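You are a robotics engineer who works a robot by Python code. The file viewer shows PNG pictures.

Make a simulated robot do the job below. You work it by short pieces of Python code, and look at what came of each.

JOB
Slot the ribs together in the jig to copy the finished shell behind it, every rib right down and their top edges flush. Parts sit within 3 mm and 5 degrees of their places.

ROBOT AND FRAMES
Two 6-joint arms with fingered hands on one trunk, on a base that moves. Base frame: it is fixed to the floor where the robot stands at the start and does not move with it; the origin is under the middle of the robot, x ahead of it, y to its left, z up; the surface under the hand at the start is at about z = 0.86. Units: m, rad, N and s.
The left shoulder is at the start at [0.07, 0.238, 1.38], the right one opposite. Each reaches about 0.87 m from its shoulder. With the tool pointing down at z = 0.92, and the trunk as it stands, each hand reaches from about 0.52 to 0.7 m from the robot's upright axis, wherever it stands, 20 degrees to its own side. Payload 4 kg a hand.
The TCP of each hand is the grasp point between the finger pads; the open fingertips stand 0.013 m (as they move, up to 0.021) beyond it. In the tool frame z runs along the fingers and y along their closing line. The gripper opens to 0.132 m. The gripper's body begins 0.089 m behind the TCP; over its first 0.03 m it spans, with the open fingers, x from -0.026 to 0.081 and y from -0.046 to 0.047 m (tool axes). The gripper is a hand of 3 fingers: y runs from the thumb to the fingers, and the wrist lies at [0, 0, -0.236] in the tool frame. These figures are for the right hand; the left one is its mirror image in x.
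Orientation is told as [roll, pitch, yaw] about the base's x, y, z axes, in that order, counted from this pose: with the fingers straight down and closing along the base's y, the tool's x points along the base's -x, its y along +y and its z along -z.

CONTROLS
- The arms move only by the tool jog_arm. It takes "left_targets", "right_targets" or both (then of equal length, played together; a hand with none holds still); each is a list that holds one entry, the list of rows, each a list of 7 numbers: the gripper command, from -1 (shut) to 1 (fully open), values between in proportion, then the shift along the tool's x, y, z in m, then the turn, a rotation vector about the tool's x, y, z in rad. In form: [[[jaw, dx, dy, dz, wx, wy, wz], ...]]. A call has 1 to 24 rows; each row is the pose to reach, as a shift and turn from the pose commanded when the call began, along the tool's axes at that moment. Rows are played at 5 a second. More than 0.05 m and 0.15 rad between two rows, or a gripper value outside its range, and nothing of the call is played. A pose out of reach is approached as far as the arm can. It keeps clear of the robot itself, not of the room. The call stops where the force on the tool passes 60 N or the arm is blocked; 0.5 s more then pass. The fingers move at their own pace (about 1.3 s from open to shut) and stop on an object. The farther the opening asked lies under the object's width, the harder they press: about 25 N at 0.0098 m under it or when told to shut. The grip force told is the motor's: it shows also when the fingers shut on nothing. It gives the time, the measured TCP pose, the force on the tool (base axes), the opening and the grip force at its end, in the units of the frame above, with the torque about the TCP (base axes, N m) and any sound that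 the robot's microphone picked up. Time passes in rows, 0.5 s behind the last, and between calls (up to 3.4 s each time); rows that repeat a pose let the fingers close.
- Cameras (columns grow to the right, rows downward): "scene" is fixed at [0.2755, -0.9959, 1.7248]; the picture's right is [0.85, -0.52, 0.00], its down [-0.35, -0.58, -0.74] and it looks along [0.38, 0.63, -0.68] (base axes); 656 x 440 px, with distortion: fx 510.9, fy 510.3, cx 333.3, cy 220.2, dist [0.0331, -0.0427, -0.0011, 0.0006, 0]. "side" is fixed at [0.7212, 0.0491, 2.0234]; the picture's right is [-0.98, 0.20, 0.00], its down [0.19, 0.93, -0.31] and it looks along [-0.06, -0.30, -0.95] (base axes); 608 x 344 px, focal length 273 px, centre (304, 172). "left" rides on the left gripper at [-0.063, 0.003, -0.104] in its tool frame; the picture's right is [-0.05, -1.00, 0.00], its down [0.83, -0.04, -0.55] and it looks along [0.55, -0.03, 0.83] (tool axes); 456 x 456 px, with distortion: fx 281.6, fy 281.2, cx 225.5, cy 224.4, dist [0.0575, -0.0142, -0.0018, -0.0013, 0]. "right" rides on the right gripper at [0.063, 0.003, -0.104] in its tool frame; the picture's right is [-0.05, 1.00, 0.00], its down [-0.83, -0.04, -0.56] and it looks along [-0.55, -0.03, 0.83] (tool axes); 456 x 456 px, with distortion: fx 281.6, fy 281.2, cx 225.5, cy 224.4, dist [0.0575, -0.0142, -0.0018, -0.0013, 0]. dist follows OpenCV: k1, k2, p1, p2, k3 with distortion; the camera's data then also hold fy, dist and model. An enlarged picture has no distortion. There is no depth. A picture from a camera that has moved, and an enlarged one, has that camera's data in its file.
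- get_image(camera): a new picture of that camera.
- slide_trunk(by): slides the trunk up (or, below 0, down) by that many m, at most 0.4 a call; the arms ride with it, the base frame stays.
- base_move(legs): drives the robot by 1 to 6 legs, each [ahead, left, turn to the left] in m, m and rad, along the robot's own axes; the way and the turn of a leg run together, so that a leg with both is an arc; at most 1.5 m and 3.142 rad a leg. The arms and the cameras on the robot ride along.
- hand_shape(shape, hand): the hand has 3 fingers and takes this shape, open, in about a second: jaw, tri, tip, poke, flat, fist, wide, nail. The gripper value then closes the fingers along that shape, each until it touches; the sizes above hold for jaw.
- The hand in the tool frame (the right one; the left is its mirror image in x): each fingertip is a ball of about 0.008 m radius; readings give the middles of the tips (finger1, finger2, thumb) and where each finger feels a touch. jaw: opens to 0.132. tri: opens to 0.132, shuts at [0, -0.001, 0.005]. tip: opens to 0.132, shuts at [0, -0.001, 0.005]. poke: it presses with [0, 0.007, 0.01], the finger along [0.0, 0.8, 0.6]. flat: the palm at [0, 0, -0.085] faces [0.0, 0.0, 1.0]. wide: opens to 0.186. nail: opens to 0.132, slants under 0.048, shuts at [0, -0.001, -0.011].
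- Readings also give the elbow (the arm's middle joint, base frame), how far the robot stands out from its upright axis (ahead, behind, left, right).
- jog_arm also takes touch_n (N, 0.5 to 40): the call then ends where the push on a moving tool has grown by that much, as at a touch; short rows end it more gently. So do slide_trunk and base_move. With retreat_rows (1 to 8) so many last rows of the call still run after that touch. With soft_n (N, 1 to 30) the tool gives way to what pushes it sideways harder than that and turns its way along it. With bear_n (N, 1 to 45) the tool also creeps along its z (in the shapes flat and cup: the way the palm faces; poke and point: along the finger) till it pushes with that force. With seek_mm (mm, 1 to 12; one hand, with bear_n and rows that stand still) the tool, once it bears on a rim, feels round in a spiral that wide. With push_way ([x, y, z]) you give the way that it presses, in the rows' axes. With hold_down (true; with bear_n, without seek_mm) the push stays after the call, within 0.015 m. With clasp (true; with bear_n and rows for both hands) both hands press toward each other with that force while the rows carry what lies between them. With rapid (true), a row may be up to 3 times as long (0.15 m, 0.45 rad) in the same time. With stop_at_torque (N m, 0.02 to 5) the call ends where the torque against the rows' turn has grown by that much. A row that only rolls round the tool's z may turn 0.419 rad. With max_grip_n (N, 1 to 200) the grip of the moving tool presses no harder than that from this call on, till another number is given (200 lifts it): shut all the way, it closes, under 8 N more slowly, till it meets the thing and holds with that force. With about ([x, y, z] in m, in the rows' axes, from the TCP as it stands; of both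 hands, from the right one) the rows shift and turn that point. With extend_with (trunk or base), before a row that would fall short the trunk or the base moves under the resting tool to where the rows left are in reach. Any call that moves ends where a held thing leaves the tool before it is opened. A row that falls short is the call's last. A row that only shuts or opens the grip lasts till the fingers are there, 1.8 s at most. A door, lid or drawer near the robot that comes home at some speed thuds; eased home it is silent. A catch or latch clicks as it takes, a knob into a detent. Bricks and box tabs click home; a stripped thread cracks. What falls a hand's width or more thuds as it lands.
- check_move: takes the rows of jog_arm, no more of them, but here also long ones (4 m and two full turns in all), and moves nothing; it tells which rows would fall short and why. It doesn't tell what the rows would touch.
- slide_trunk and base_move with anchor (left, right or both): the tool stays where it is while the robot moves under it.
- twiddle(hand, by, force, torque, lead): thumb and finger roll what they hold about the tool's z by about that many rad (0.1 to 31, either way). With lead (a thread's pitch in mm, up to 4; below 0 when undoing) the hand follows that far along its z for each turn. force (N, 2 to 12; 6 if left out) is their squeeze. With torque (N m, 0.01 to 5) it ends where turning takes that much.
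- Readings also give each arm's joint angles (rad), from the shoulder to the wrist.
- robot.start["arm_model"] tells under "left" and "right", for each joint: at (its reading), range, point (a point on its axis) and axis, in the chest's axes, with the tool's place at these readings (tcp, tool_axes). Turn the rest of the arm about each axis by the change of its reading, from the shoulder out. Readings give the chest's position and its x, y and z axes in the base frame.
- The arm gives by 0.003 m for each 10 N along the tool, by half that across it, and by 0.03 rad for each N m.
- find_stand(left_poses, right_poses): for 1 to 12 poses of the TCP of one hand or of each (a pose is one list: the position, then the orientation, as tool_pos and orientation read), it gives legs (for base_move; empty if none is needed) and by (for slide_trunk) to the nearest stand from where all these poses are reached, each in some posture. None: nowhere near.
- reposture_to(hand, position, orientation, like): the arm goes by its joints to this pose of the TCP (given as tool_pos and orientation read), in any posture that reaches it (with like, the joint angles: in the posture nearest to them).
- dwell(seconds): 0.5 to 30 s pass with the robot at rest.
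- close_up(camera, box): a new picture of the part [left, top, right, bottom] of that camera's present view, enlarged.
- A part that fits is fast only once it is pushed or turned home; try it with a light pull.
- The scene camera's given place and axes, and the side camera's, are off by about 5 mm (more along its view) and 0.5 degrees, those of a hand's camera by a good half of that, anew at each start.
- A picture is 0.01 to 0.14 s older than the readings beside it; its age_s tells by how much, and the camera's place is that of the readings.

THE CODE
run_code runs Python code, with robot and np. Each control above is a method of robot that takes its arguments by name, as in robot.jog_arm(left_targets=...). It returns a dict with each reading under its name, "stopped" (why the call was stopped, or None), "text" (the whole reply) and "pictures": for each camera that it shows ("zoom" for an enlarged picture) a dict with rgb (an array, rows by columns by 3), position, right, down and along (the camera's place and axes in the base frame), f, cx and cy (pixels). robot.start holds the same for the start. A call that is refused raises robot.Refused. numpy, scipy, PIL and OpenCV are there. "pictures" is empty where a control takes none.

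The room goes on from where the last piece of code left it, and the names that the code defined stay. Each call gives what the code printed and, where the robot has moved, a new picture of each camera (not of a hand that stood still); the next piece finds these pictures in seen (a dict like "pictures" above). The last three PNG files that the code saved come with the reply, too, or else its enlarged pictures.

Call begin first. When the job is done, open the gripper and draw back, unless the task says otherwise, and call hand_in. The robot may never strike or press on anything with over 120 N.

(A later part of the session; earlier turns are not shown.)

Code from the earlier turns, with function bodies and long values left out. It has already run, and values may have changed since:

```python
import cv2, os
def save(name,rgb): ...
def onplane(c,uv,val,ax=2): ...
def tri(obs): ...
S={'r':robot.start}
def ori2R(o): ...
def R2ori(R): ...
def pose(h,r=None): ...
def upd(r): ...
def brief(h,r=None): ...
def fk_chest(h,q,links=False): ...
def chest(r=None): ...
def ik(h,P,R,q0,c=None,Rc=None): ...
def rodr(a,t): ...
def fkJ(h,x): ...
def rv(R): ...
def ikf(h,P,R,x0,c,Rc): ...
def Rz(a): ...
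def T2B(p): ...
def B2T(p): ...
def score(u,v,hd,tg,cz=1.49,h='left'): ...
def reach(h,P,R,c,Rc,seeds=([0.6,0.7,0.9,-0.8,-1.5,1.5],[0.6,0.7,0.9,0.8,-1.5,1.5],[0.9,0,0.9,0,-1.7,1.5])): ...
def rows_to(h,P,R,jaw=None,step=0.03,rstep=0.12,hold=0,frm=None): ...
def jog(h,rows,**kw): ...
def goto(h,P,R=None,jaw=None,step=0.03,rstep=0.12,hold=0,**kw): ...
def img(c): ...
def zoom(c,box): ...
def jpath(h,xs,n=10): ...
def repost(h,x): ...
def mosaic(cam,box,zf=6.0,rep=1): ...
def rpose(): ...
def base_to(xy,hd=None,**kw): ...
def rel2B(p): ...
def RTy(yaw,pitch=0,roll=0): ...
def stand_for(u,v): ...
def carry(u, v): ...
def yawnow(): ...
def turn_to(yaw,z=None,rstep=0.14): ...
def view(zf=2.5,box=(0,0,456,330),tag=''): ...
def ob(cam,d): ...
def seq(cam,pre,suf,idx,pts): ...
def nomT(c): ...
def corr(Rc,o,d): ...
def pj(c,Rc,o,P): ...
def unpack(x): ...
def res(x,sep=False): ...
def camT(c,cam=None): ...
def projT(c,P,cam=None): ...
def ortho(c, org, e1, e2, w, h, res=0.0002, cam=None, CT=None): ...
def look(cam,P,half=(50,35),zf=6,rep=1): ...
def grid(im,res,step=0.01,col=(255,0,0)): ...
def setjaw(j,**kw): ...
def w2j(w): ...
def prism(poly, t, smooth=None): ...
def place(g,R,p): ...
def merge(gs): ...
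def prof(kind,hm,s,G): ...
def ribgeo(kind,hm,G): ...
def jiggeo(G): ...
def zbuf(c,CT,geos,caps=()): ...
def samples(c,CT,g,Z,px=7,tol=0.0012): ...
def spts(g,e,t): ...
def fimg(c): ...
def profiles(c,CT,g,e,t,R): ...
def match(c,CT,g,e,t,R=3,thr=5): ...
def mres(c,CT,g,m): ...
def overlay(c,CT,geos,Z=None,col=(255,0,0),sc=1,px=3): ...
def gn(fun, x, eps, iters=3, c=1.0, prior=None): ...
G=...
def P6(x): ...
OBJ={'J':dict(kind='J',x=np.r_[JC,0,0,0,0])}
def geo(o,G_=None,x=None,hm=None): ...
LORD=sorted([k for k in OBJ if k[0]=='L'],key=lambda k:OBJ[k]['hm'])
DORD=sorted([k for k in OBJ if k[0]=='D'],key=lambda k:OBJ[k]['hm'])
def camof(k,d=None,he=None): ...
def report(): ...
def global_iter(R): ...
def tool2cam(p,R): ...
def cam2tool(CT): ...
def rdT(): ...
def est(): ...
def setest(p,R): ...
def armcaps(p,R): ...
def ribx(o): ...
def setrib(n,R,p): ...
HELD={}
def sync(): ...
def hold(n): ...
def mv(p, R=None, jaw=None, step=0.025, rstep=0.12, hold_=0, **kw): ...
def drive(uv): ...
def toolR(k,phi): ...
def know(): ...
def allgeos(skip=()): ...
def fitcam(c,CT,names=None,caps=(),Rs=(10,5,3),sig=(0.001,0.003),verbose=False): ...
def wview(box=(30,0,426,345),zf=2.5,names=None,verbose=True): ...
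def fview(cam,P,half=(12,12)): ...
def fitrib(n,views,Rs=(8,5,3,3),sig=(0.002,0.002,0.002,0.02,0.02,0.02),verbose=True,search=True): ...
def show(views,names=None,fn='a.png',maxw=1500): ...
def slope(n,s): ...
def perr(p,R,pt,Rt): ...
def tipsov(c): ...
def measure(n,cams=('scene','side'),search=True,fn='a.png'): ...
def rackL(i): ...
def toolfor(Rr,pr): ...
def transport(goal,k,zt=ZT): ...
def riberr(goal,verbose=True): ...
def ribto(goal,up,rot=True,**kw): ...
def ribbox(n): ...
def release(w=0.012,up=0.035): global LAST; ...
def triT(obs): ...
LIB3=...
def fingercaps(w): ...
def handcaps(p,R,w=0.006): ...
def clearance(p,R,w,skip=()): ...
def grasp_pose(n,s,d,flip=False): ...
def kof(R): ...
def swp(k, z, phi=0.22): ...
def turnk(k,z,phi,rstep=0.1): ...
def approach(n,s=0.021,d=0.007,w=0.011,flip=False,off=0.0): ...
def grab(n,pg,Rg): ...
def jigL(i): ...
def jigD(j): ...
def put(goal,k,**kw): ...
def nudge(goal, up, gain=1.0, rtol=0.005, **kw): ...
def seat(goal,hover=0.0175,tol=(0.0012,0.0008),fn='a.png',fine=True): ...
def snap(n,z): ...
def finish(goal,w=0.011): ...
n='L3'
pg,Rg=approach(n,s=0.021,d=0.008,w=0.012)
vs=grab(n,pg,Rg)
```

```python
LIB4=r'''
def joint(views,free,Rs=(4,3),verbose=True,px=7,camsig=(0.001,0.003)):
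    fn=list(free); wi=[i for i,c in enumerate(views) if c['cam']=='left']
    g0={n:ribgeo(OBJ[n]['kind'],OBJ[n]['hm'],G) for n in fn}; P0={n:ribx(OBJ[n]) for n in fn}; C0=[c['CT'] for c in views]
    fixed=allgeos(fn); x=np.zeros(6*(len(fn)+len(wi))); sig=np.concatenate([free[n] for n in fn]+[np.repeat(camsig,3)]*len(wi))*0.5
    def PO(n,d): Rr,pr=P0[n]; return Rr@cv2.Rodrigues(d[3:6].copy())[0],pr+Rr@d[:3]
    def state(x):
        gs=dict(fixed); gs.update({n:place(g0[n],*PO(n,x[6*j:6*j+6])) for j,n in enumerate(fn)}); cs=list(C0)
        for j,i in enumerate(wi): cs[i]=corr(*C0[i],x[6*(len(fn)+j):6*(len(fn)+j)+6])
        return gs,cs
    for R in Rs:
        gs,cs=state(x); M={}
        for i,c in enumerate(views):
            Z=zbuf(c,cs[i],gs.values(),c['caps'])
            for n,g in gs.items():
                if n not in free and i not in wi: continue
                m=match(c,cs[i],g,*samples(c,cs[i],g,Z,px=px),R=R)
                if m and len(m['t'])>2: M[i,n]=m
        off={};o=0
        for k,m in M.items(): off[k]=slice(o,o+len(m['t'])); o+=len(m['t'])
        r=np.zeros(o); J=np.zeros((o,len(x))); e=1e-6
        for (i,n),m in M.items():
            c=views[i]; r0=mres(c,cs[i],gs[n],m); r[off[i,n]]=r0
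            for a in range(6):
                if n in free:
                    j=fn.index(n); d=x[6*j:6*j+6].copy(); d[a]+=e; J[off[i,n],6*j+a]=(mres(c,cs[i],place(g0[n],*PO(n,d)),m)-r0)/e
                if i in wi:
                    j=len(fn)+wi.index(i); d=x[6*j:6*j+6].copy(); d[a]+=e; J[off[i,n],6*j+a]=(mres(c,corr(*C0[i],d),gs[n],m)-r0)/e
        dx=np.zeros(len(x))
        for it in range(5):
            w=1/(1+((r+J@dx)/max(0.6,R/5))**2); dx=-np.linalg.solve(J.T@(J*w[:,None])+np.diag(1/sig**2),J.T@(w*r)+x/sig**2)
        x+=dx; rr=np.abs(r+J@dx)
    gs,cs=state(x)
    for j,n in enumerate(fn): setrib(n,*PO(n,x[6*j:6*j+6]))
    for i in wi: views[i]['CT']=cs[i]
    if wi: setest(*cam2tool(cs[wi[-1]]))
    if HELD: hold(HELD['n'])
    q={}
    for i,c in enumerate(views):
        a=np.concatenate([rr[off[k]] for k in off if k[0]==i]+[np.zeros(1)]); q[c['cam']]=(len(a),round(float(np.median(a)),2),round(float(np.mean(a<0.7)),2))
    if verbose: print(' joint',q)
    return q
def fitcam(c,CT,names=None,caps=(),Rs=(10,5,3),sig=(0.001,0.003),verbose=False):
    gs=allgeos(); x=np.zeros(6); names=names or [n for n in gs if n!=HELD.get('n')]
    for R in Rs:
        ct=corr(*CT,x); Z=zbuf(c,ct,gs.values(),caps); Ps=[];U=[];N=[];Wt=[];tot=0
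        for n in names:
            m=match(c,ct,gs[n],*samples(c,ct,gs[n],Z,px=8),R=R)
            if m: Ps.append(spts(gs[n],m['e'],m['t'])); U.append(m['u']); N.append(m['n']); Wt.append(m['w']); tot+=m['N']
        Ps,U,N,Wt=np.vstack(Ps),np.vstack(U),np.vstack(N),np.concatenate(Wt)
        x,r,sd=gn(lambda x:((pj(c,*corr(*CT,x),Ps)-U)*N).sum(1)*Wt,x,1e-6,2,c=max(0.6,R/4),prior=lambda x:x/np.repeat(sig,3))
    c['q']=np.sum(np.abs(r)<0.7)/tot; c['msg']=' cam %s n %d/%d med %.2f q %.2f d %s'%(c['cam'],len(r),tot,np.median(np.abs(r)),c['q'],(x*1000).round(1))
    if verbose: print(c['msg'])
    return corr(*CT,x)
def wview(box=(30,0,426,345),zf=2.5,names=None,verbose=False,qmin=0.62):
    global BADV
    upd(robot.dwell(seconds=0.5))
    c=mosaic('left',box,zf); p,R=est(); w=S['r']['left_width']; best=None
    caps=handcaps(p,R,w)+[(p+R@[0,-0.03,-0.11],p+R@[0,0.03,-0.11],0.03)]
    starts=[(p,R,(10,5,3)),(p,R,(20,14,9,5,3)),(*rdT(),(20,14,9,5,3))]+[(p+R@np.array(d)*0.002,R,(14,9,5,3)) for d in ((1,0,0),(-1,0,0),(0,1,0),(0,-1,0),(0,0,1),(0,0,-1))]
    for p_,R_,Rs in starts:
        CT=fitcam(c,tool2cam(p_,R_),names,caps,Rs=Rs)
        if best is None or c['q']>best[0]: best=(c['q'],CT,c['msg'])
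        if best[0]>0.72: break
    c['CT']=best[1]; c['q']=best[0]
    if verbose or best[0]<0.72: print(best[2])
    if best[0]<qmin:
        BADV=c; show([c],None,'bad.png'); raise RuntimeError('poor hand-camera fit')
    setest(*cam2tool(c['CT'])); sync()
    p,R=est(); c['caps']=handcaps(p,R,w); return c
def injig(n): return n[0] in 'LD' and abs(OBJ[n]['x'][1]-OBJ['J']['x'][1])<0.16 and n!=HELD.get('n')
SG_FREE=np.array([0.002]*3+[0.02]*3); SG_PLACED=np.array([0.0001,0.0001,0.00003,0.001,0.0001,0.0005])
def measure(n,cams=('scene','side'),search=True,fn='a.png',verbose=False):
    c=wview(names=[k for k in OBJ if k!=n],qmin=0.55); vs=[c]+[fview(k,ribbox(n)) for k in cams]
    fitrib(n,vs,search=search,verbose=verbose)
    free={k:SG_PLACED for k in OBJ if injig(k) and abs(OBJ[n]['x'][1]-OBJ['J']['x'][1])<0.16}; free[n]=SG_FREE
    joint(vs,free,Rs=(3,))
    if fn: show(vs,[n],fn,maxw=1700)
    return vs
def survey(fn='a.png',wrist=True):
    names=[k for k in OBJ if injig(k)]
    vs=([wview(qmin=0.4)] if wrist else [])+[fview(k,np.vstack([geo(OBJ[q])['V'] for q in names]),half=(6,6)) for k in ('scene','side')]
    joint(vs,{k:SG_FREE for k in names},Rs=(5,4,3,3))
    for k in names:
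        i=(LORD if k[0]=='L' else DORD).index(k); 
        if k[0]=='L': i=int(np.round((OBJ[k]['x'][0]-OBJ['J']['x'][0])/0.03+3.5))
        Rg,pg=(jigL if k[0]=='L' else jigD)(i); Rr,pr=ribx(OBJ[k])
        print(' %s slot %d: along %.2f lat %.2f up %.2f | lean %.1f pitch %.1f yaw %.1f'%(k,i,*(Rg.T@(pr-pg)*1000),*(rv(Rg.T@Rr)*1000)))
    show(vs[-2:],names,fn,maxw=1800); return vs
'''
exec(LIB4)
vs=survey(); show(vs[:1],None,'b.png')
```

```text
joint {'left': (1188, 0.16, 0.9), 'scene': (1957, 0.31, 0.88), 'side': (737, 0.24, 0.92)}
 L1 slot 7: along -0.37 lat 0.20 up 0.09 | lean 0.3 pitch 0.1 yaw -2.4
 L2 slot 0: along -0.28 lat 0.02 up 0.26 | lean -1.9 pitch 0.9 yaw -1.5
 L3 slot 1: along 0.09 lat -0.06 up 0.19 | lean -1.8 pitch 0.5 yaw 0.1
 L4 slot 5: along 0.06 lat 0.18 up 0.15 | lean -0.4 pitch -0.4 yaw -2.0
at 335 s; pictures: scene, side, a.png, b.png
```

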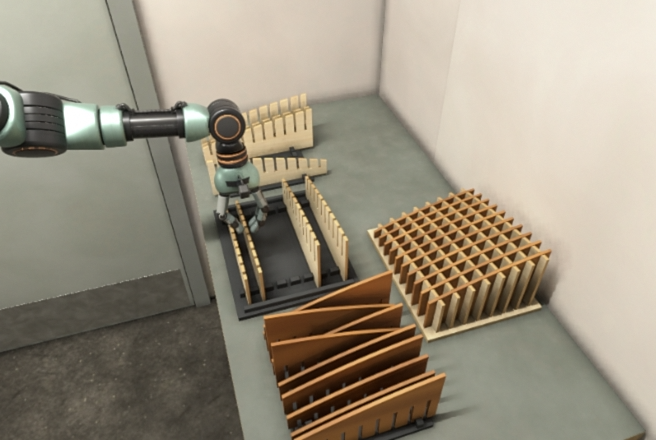

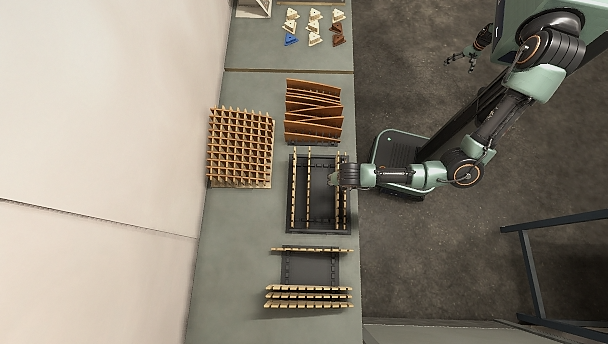

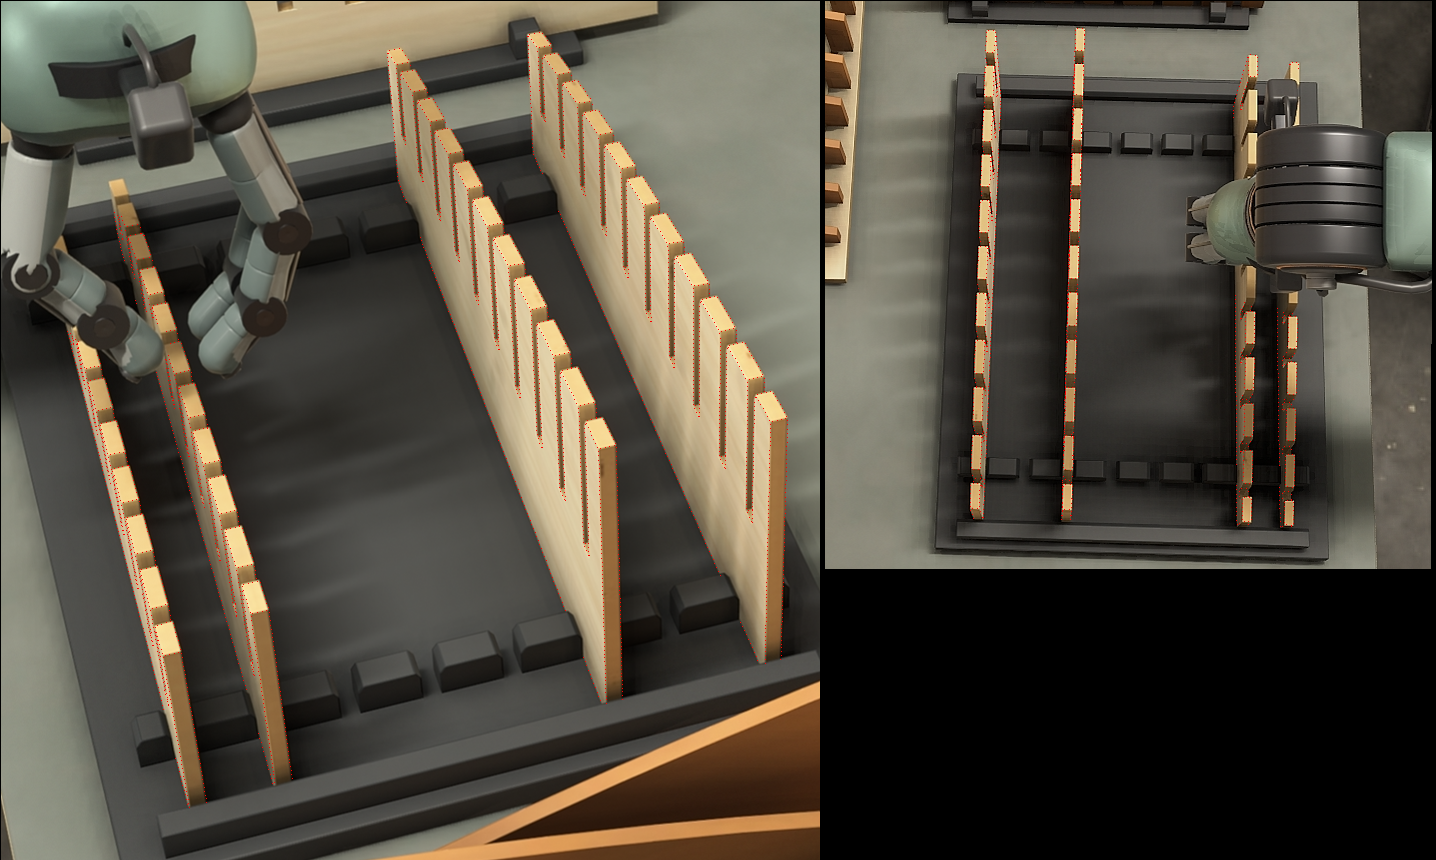

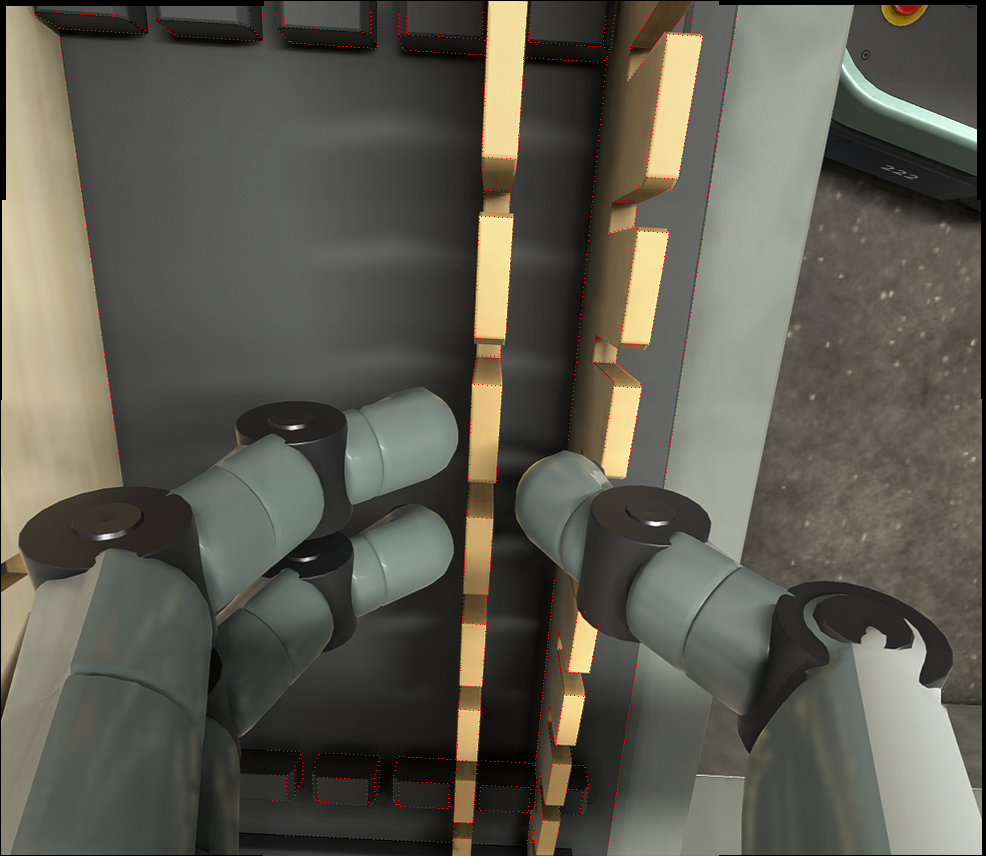

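```python
for k_ in ('L1','L2','L3','L4'): snap(k_,0.871)
def seat(goal,hover=0.0175,tol=(0.0012,0.0006),fn='a.png',fine=True):
    n=HELD['n']
    r=ribto(goal,0.035,step=0.012,touch_n=4); assert 'bad' not in r
    vs=measure(n,fn=fn); riberr(goal)
    for i in range(7):
        r=nudge(goal,hover,gain=1 if i==0 else 0.6,step=0.006,touch_n=4); assert 'bad' not in r
        vs=measure(n,fn=fn); dp,dr=riberr(goal)
        if abs(dp[1])+abs(dr[2])*0.12<tol[0] and abs(dp[0])<tol[1] and abs(dr[0])<0.01 and abs(dr[1])<0.008: break
    else: raise RuntimeError('not aligned')
    pt,Rt=toolfor(goal[0],goal[1]); cl=clearance(pt,Rt,0.011,skip=[n]); print('clearance seated',cl); assert min(list(cl.values())+[9])>0
    if fine:
        r=nudge(goal,0.011,gain=0.5,rtol=1,step=0.003,touch_n=5); assert 'bad' not in r
        vs=measure(n,fn=fn); dp,dr=riberr(goal)
        r=nudge(goal,0.0035,gain=0.7,rtol=1,step=0.003,touch_n=5); assert 'bad' not in r
        for i in range(3):
            vs=measure(n,fn=fn); dp,dr=riberr(goal)
            if abs(dp[0])<0.0005: break
            r=nudge(goal,0.003-0.0005*i,gain=0.6,rtol=1,step=0.003,touch_n=5)
    r=nudge(goal,-0.0003,gain=0.5,rtol=1,step=0.002,touch_n=5); brief('left')
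    vs=measure(n,fn=fn); return riberr(goal)
n='L0'; pg,Rg=approach(n,s=0.021,d=0.008,w=0.012); vs=grab(n,pg,Rg)
put(jigL(2),-1)
```

```text
clearance at grasp {'L0': 2.8}
 cam left n 1082/1090 med 0.42 q 0.70 d [-0.3 -1.4 -1.3  1.5  2.9  3.3]
('dp', array([ 0.33, -0.82, 36.35]), 'dr', array([-3.9, -1.7,  1.9]))
('dp', array([-0.47,  0.44, 16.66]), 'dr', array([ 6.3,  3.1, -5.3]))
('dp', array([-0.76, -0.13,  0.82]), 'dr', array([ 3. ,  3.8, -5.6])) {'L0': 3.4}
left p [0.6675, 0.0193, 0.9512] o [-0.007, -0.196, 2.913] F [0.0, -0.5, 0.8] T [0.01, 0.04, -0.01] w 0.0041 g 24.7 stop None
[[-0.0118, 0.003, 0.0045], [0.013, 0.0031, 0.0037], [0.0, -0.0031, 0.0028]]
left p [0.6693, 0.0185, 0.9794] o [-0.009, -0.196, 2.913] F [-0.4, -1.6, -0.5] T [0.02, -0.01, 0.0] w 0.0041 g 25.1 stop None
 joint {'left': (1004, 0.34, 0.8), 'scene': (658, 0.34, 0.81)}
 joint {'left': (1821, 0.21, 0.88), 'scene': (1838, 0.29, 0.84), 'side': (841, 0.24, 0.9)}
 rib err along 3.45 lat -1.39 up 37.40 mm | lean -1.6 pitch 6.0 yaw -2.2 mrad
 joint {'left': (1604, 0.19, 0.87), 'scene': (1824, 0.29, 0.83), 'side': (832, 0.21, 0.91)}
 rib err along -0.23 lat 0.10 up 16.48 mm | lean -6.1 pitch -2.5 yaw -1.9 mrad
clearance seated {'L3': 2.7}
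 joint {'left': (1538, 0.18, 0.88), 'scene': (1800, 0.28, 0.83), 'side': (839, 0.22, 0.91)}
 rib err along -1.39 lat -0.03 up 11.18 mm | lean -6.4 pitch -2.3 yaw -1.8 mrad
 joint {'left': (1469, 0.19, 0.87), 'scene': (1726, 0.29, 0.84), 'side': (834, 0.22, 0.91)}
 rib err along -1.12 lat 0.10 up 5.08 mm | lean -7.9 pitch 28.2 yaw 2.9 mrad
 joint {'left': (1461, 0.18, 0.87), 'scene': (1723, 0.3, 0.84), 'side': (837, 0.23, 0.91)}
 rib err along -0.71 lat 0.09 up 4.03 mm | lean -1.8 pitch 26.5 yaw 2.8 mrad
 joint {'left': (1383, 0.18, 0.87), 'scene': (1724, 0.29, 0.82), 'side': (836, 0.22, 0.92)}
 rib err along 0.53 lat -0.24 up 0.06 mm | lean -1.4 pitch 1.3 yaw 0.4 mrad
left p [0.5587, -0.2267, 0.9538] o [0.022, -0.207, -1.809] F [-0.5, 0.3, -0.4] T [0.01, -0.01, -0.01] w 0.0035 g 24.8 stop None
 joint {'left': (1370, 0.18, 0.88), 'scene': (1731, 0.3, 0.82), 'side': (834, 0.22, 0.92)}
 rib err along -0.26 lat 0.42 up 0.32 mm | lean -4.9 pitch 2.6 yaw 0.6 mrad
None
left p [0.5582, -0.227, 0.9524] o [0.025, -0.207, -1.809] F [0.0, -0.3, 0.2] T [-0.03, -0.02, 0.01] w 0.0116 g 0.1 stop None
 joint {'left': (1817, 0.21, 0.88), 'scene': (1833, 0.29, 0.82), 'side': (840, 0.22, 0.91)}
 rib err along 0.54 lat 0.47 up 0.13 mm | lean -1.4 pitch 0.2 yaw 0.3 mrad
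at 386 s; pictures: scene, right, left, side, a.png
```

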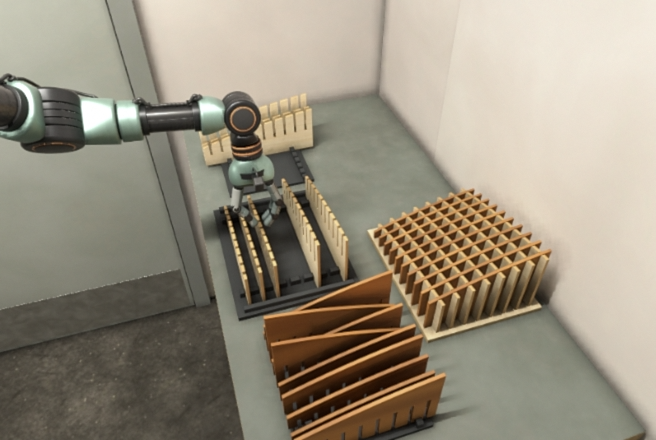

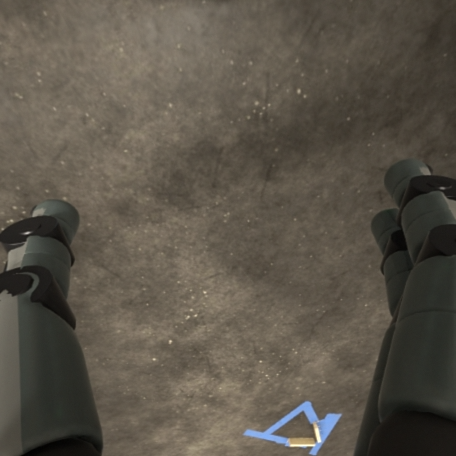

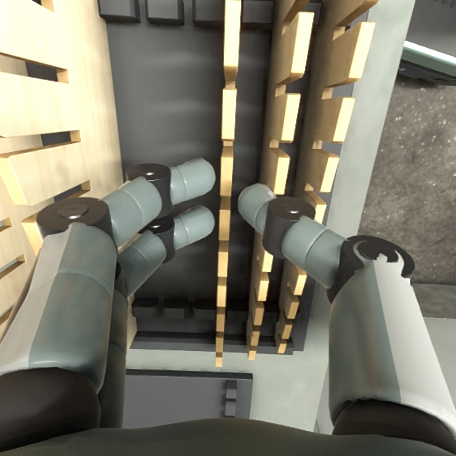

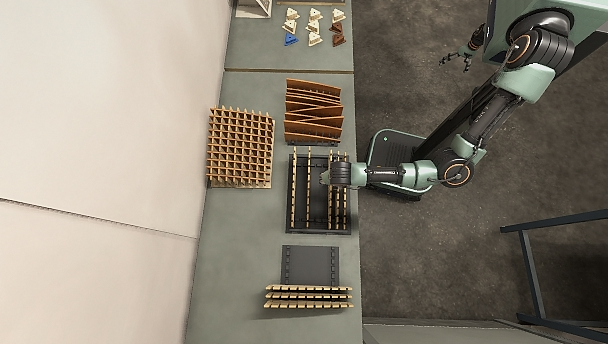

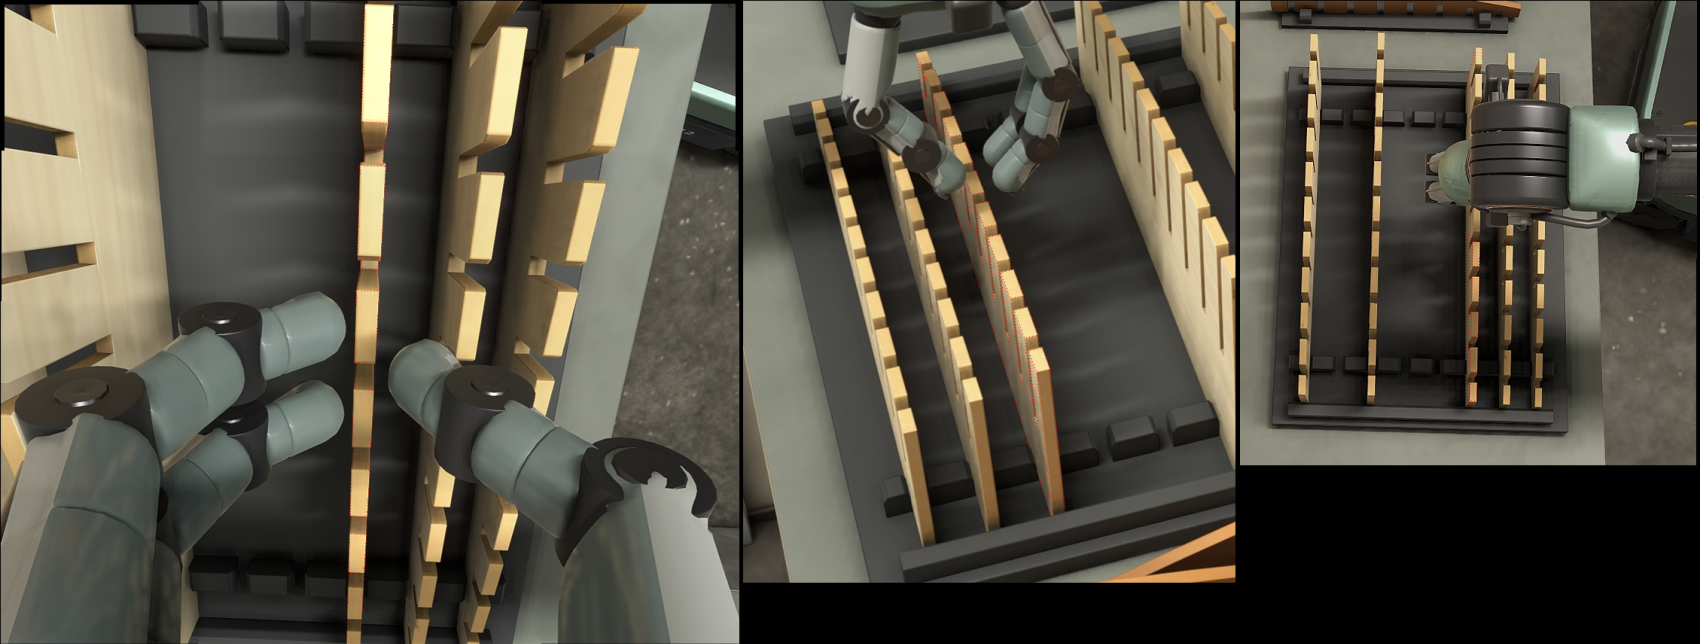

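```python
c1=fview('side',np.array([[0.54,0.13,0.868],[0.8,0.13,0.868],[0.54,0.40,0.868],[0.8,0.40,0.868]]))
c2=fview('scene',np.array([[0.54,0.13,0.868],[0.8,0.13,0.868],[0.54,0.33,0.868],[0.8,0.33,0.868]]))
RC=np.array([0.6705,0.1699+3.5*0.027,0.868])
a=grid(ortho(c1,RC+[0,0,0.014],[1,0,0],[0,1,0],0.28,0.28,0.0004,CT=c1['CT']),0.0004)
b=grid(ortho(c1,RC,[1,0,0],[0,1,0],0.28,0.28,0.0004,CT=c1['CT']),0.0004)
save('a.png',np.clip(np.hstack([a,b])*1.7,0,255)); save('b.png',np.clip(c2['rgb']*1.5,0,255))
```

```text
at 386 s; pictures: a.png, b.png
```

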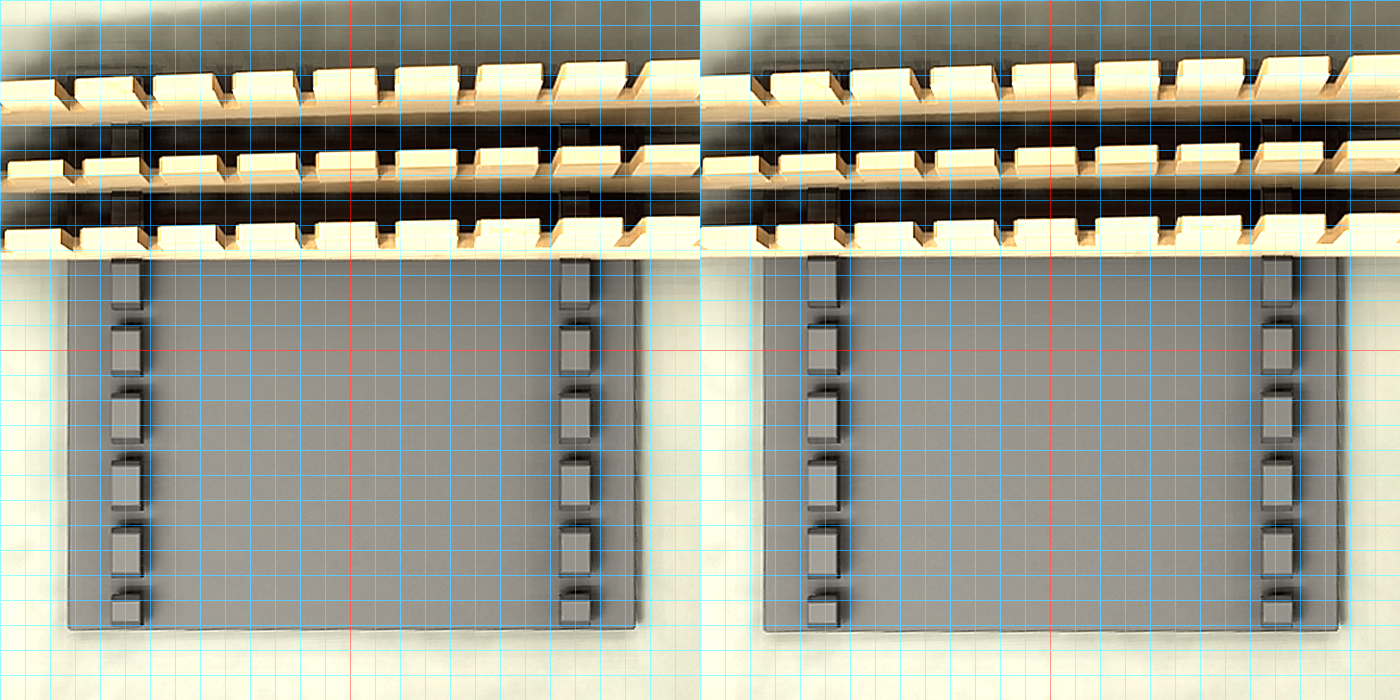

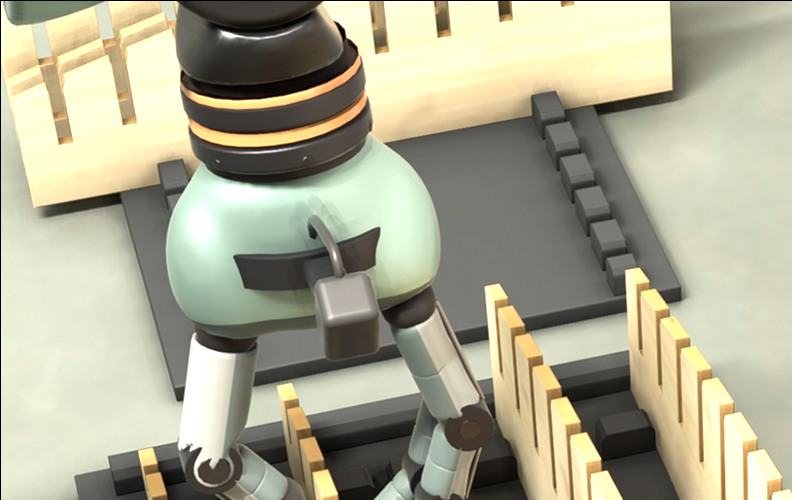

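```python
G['rH']=0.014
def rackgeo(ns,G):
    half=(ns-1)/2*0.027; gs=[prism([(-0.115,-0.007),(0.115,-0.007),(0.115,0),(-0.115,0)],2*(half+0.018))]
    w=0.0035; H=G['rH']; c=0.002; ch=0.002
    ed=[-half-0.016]+[x for s in (np.arange(ns)-(ns-1)/2)*0.027 for x in (s-w,s+w)]+[half+0.016]
    for sg in (-1,1):
        for a,b in zip(ed[::2],ed[1::2]): gs.append(place(prism([(a,0),(b,0),(b,H-ch),(b-c,H),(a+c,H),(a,H-ch)],0.0118),Rz(np.pi/2),np.array([sg*0.09,0,0])))
    return merge(gs)
def geo(o,G_=None,x=None,hm=None):
    G_=G_ or G; k=o['kind']
    g=jiggeo(G_) if k=='J' else rackgeo(o['ns'],G_) if k=='R' else ribgeo(k,o['hm'] if hm is None else hm,G_)
    return place(g,*P6(o['x'] if x is None else x))
OBJ['RL']=dict(kind='R',ns=8,x=np.r_[RC[:2],0.8677,0,0,0.0009,0])
OBJ['RD']=dict(kind='R',ns=10,x=np.r_[0.671,-0.43094,0.8677,0,0,0.0007,0])
exec(LIB3[LIB3.index('def clearance'):LIB3.index('def grasp_pose')].replace("n=='J' or","n[0] in 'JR' or"))
c3=fview('side',geo(OBJ['RD'])['V']); c4=fview('scene',geo(OBJ['RD'])['V'])
def fitrack(n,views):
    x0=OBJ[n]['x'].copy(); H0=G['rH']; y=np.zeros(5)
    def g(y): return geo(OBJ[n],dict(G,rH=H0+y[4]),x0+np.r_[y[:3],0,0,y[3],0])
    for R in (4,3,3):
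        gs=allgeos([n]); gg=g(y); ms=[(c,match(c,c['CT'],gg,*samples(c,c['CT'],gg,zbuf(c,c['CT'],list(gs.values())+[gg],c['caps']),px=5),R=R)) for c in views]
        y,r,sd=gn(lambda y:np.concatenate([mres(c,c['CT'],g(y),m) for c,m in ms]),y,1e-6,2,c=0.7,prior=lambda y:y/0.002)
    print(n,y*1000,len(r),np.median(np.abs(r))); OBJ[n]['x']=x0+np.r_[y[:3],0,0,y[3],0]; return H0+y[4]
G['rH']=fitrack('RL',[c1,c2]); fitrack('RD',[c3,c4])
show([c1,c2,c3],['RL','RD'],'b.png',maxw=2000)
n='L7'; pg,Rg=approach(n,s=0.021,d=0.008,w=0.012); vs=grab(n,pg,Rg)
```

```text
RL [-0.0814 -0.153  -0.6974 -0.394   0.6866] 1090 0.32546755175769493
RD [ 0.0621 -0.0016 -0.3812  0.8236 -0.7097] 426 0.38481608744028784
clearance at grasp {'L6': 11.3, 'L7': 2.8}
('dp', array([ 0.75,  2.33, 33.74]), 'dr', array([-0.4, -4.9, -0.5]))
 cam left n 1632/1653 med 0.36 q 0.70 d [ 1.  -1.5 -0.1  4.9 -3.9 -1.3]
('dp', array([ 0.94,  0.56, 16.77]), 'dr', array([-4.3,  4.7,  0.3]))
('dp', array([-0.7 , -0.89,  0.23]), 'dr', array([-3.9,  4.8,  0.5])) {'L6': 10.9, 'L7': 2.8}
('dp', array([-0.39, -0.11, -0.28]), 'dr', array([-3.6,  4.7,  0.4]))
left p [0.7537, 0.1931, 0.9855] o [0.0, -0.191, -0.226] F [0.2, -0.2, 0.2] T [0.04, -0.01, 0.01] w 0.0034 g 25.2 stop None
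[[-0.0115, 0.0037, 0.0053], [0.0116, 0.0027, 0.0041], [0.0003, -0.003, 0.0029]]
left p [0.7532, 0.1929, 1.0137] o [-0.002, -0.191, -0.226] F [-0.3, 0.1, -1.4] T [-0.04, 0.02, 0.02] w 0.0036 g 25.4 stop None
 joint {'left': (1740, 0.32, 0.81), 'scene': (702, 0.44, 0.7)}
at 407 s; pictures: scene, right, left, side, b.png, a.png
```

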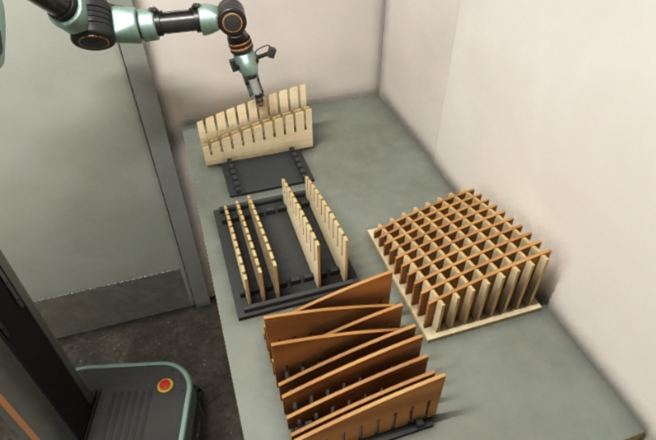

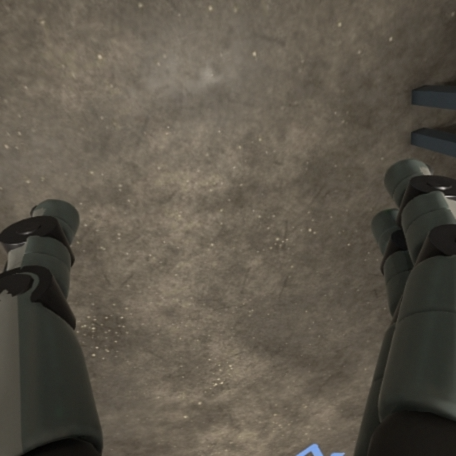

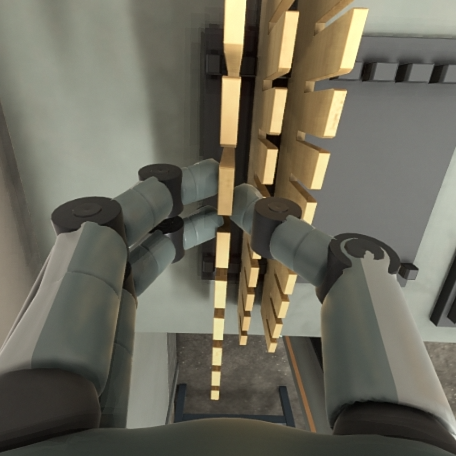

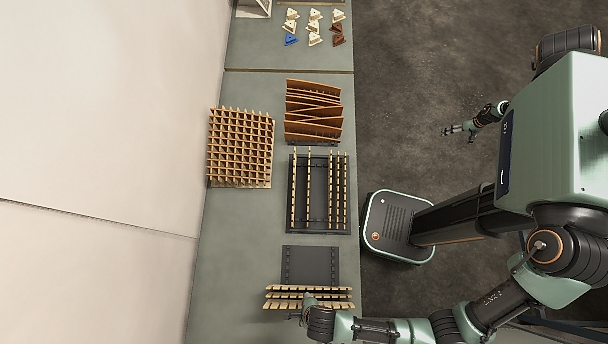

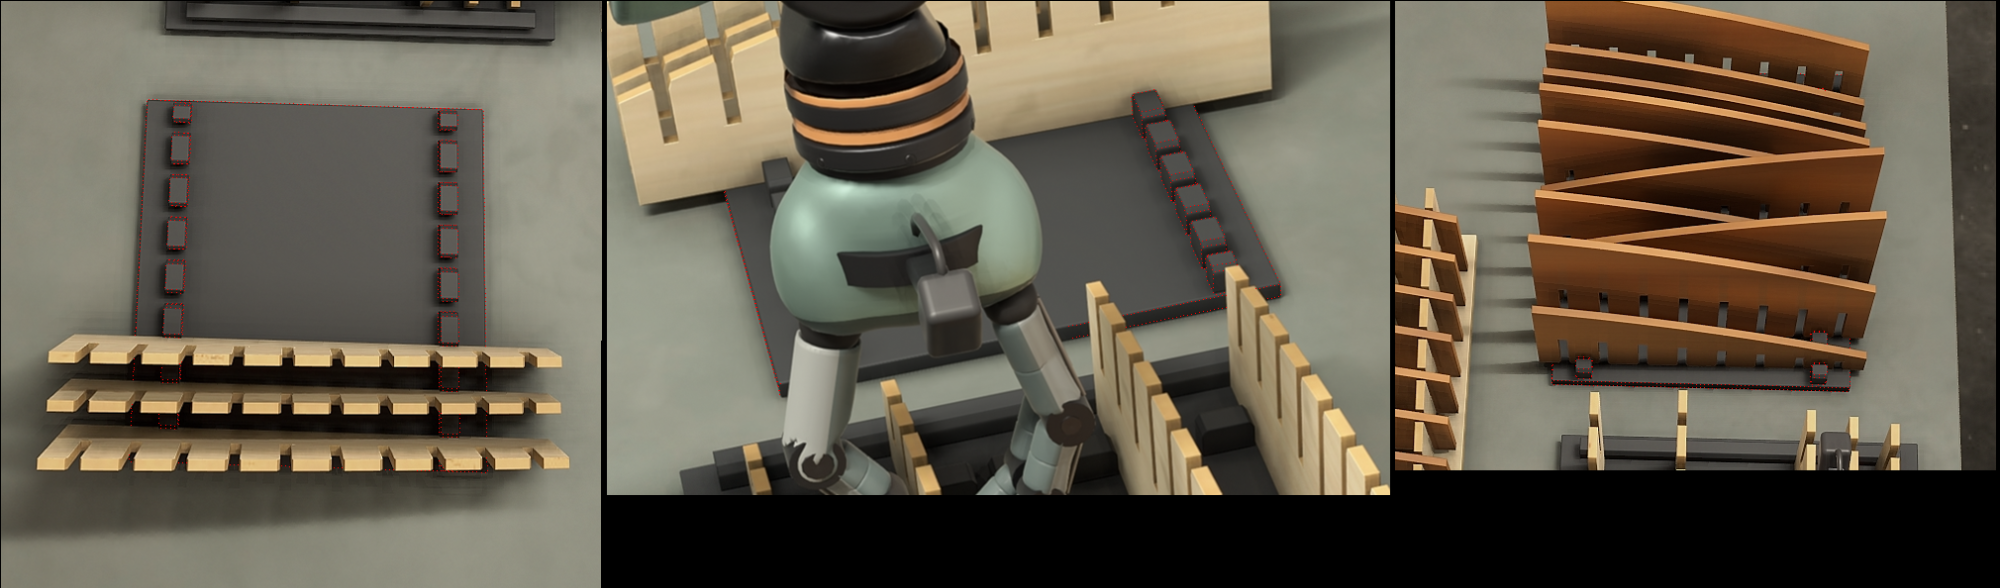

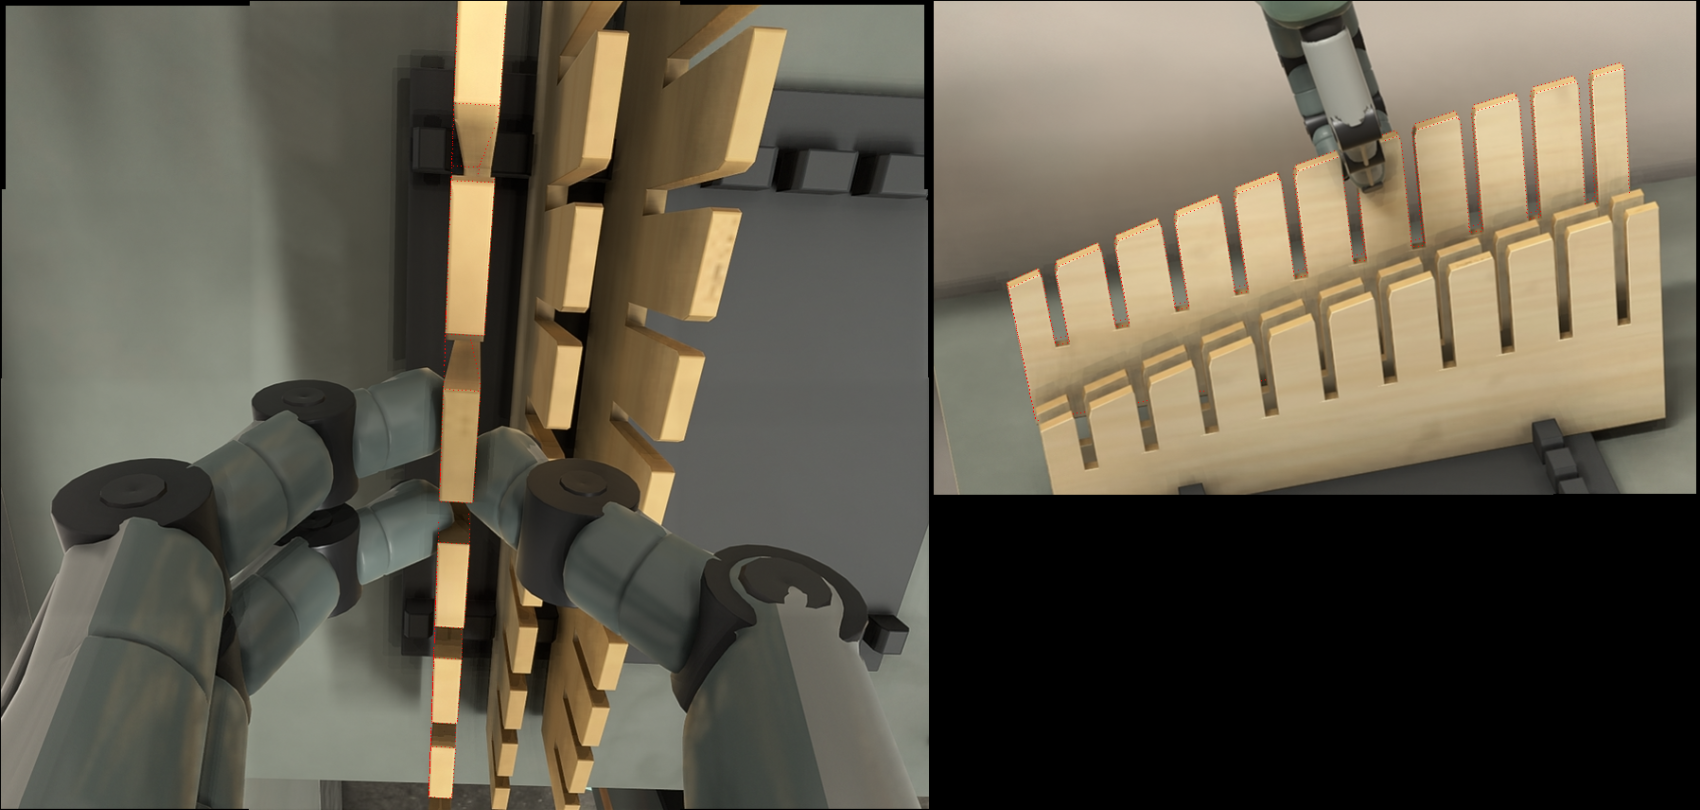

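```python
TR={'z':0.0}
def trunk(dz,**kw):
    p,R=est(); c0=S['r']['trunk travel left (down, up)'][1]
    r=upd(robot.slide_trunk(by=float(dz),**kw)); d=dz
    if r['stopped']: print('STOPPED',r['stopped']); r['bad']=True; d=c0-r['trunk travel left (down, up)'][1]
    TR['z']+=d; setest(p+[0,0,d],R); sync(); return r
def trunk_home():
    up=S['r']['trunk travel left (down, up)'][1]-0.004
    if up>0.0015: trunk(up)
def seat(goal,hover=0.0175,tol=(0.0012,0.0005),fn='a.png'):
    n=HELD['n']
    r=ribto(goal,0.035,step=0.012,touch_n=4); assert 'bad' not in r
    vs=measure(n,fn=fn); riberr(goal)
    for i in range(8):
        r=nudge(goal,hover,gain=1 if i==0 else 0.6,step=0.006,touch_n=4); assert 'bad' not in r
        vs=measure(n,fn=fn); dp,dr=riberr(goal)
        if abs(dp[1])+abs(dr[2])*0.12<tol[0] and abs(dp[0])<tol[1] and abs(dr[0])<0.01 and abs(dr[1])<0.007: break
    else: raise RuntimeError('not aligned')
    pt,Rt=toolfor(goal[0],goal[1]); cl=clearance(pt,Rt,0.011,skip=[n]); print('clearance seated',cl); assert min(list(cl.values())+[9])>0
    r=trunk(-(dp[2]-0.004),touch_n=5); vs=measure(n,fn=fn); dp,dr=riberr(goal); assert 'bad' not in r
    r=trunk(-(dp[2]+0.0003),touch_n=5); brief('left')
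    vs=measure(n,fn=fn); return riberr(goal)
def finish(goal,w=0.011):
    global LAST
    n=HELD['n']; LAST=n; HELD.clear(); setjaw(w2j(w)); brief('left')
    trunk_home(); mv(est()[0]+[0,0,0.02],None,step=0.007)
    vs=measure(n); e=riberr(goal); snap(n,goal[1][2]); return e
def rackL(i): return Rz(0.0007),np.array([0.6705,0.16983+0.027*i,0.86803])
put(rackL(0),0,tol=(0.0012,0.002))
```

```text
joint {'left': (1805, 0.35, 0.8), 'scene': (874, 0.32, 0.83), 'side': (38, 0.25, 0.95)}
 rib err along -0.04 lat -2.02 up 33.40 mm | lean -38.6 pitch 3.9 yaw -6.3 mrad
 joint {'left': (1784, 0.34, 0.79), 'scene': (863, 0.32, 0.83), 'side': (43, 0.36, 0.79)}
 rib err along 0.16 lat -0.75 up 18.68 mm | lean -9.6 pitch 4.2 yaw -9.7 mrad
 joint {'left': (1800, 0.36, 0.78), 'scene': (860, 0.33, 0.84), 'side': (44, 0.2, 0.93)}
 rib err along -0.10 lat -0.08 up 17.24 mm | lean -1.6 pitch 1.5 yaw -0.9 mrad
clearance seated {}
 cam left n 1332/1364 med 0.41 q 0.71 d [ 0.9  1.2 -1.6  0.2  1.3  0.6]
 joint {'left': (1796, 0.36, 0.75), 'scene': (831, 0.37, 0.8), 'side': (44, 0.28, 0.91)}
 rib err along -0.20 lat -0.52 up 3.93 mm | lean -0.1 pitch 1.4 yaw 0.1 mrad
left p [0.7114, 0.0092, 0.9852] o [0.034, -0.193, -0.225] F [0.3, -0.2, -1.3] T [0.03, 0.0, -0.03] w 0.0034 g 25.1 stop None
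 cam left n 1334/1363 med 0.42 q 0.69 d [ 0.2 -1.4 -1.2 -0.2  1.3  0.5]
 joint {'left': (1793, 0.38, 0.73), 'scene': (837, 0.34, 0.81), 'side': (46, 0.21, 0.96)}
 rib err along -0.31 lat -0.32 up 0.08 mm | lean 0.1 pitch 1.8 yaw 0.2 mrad
left p [0.7126, 0.0086, 0.984] o [0.034, -0.193, -0.225] F [0.4, 0.7, 0.0] T [0.02, -0.02, 0.0] w 0.0112 g 0.0 stop None
 joint {'left': (1819, 0.34, 0.8), 'scene': (866, 0.32, 0.81), 'side': (44, 0.18, 0.98)}
 rib err along -0.07 lat -0.13 up -0.05 mm | lean 1.1 pitch 0.1 yaw -0.2 mrad
at 429 s; pictures: scene, right, left, side, a.png
```

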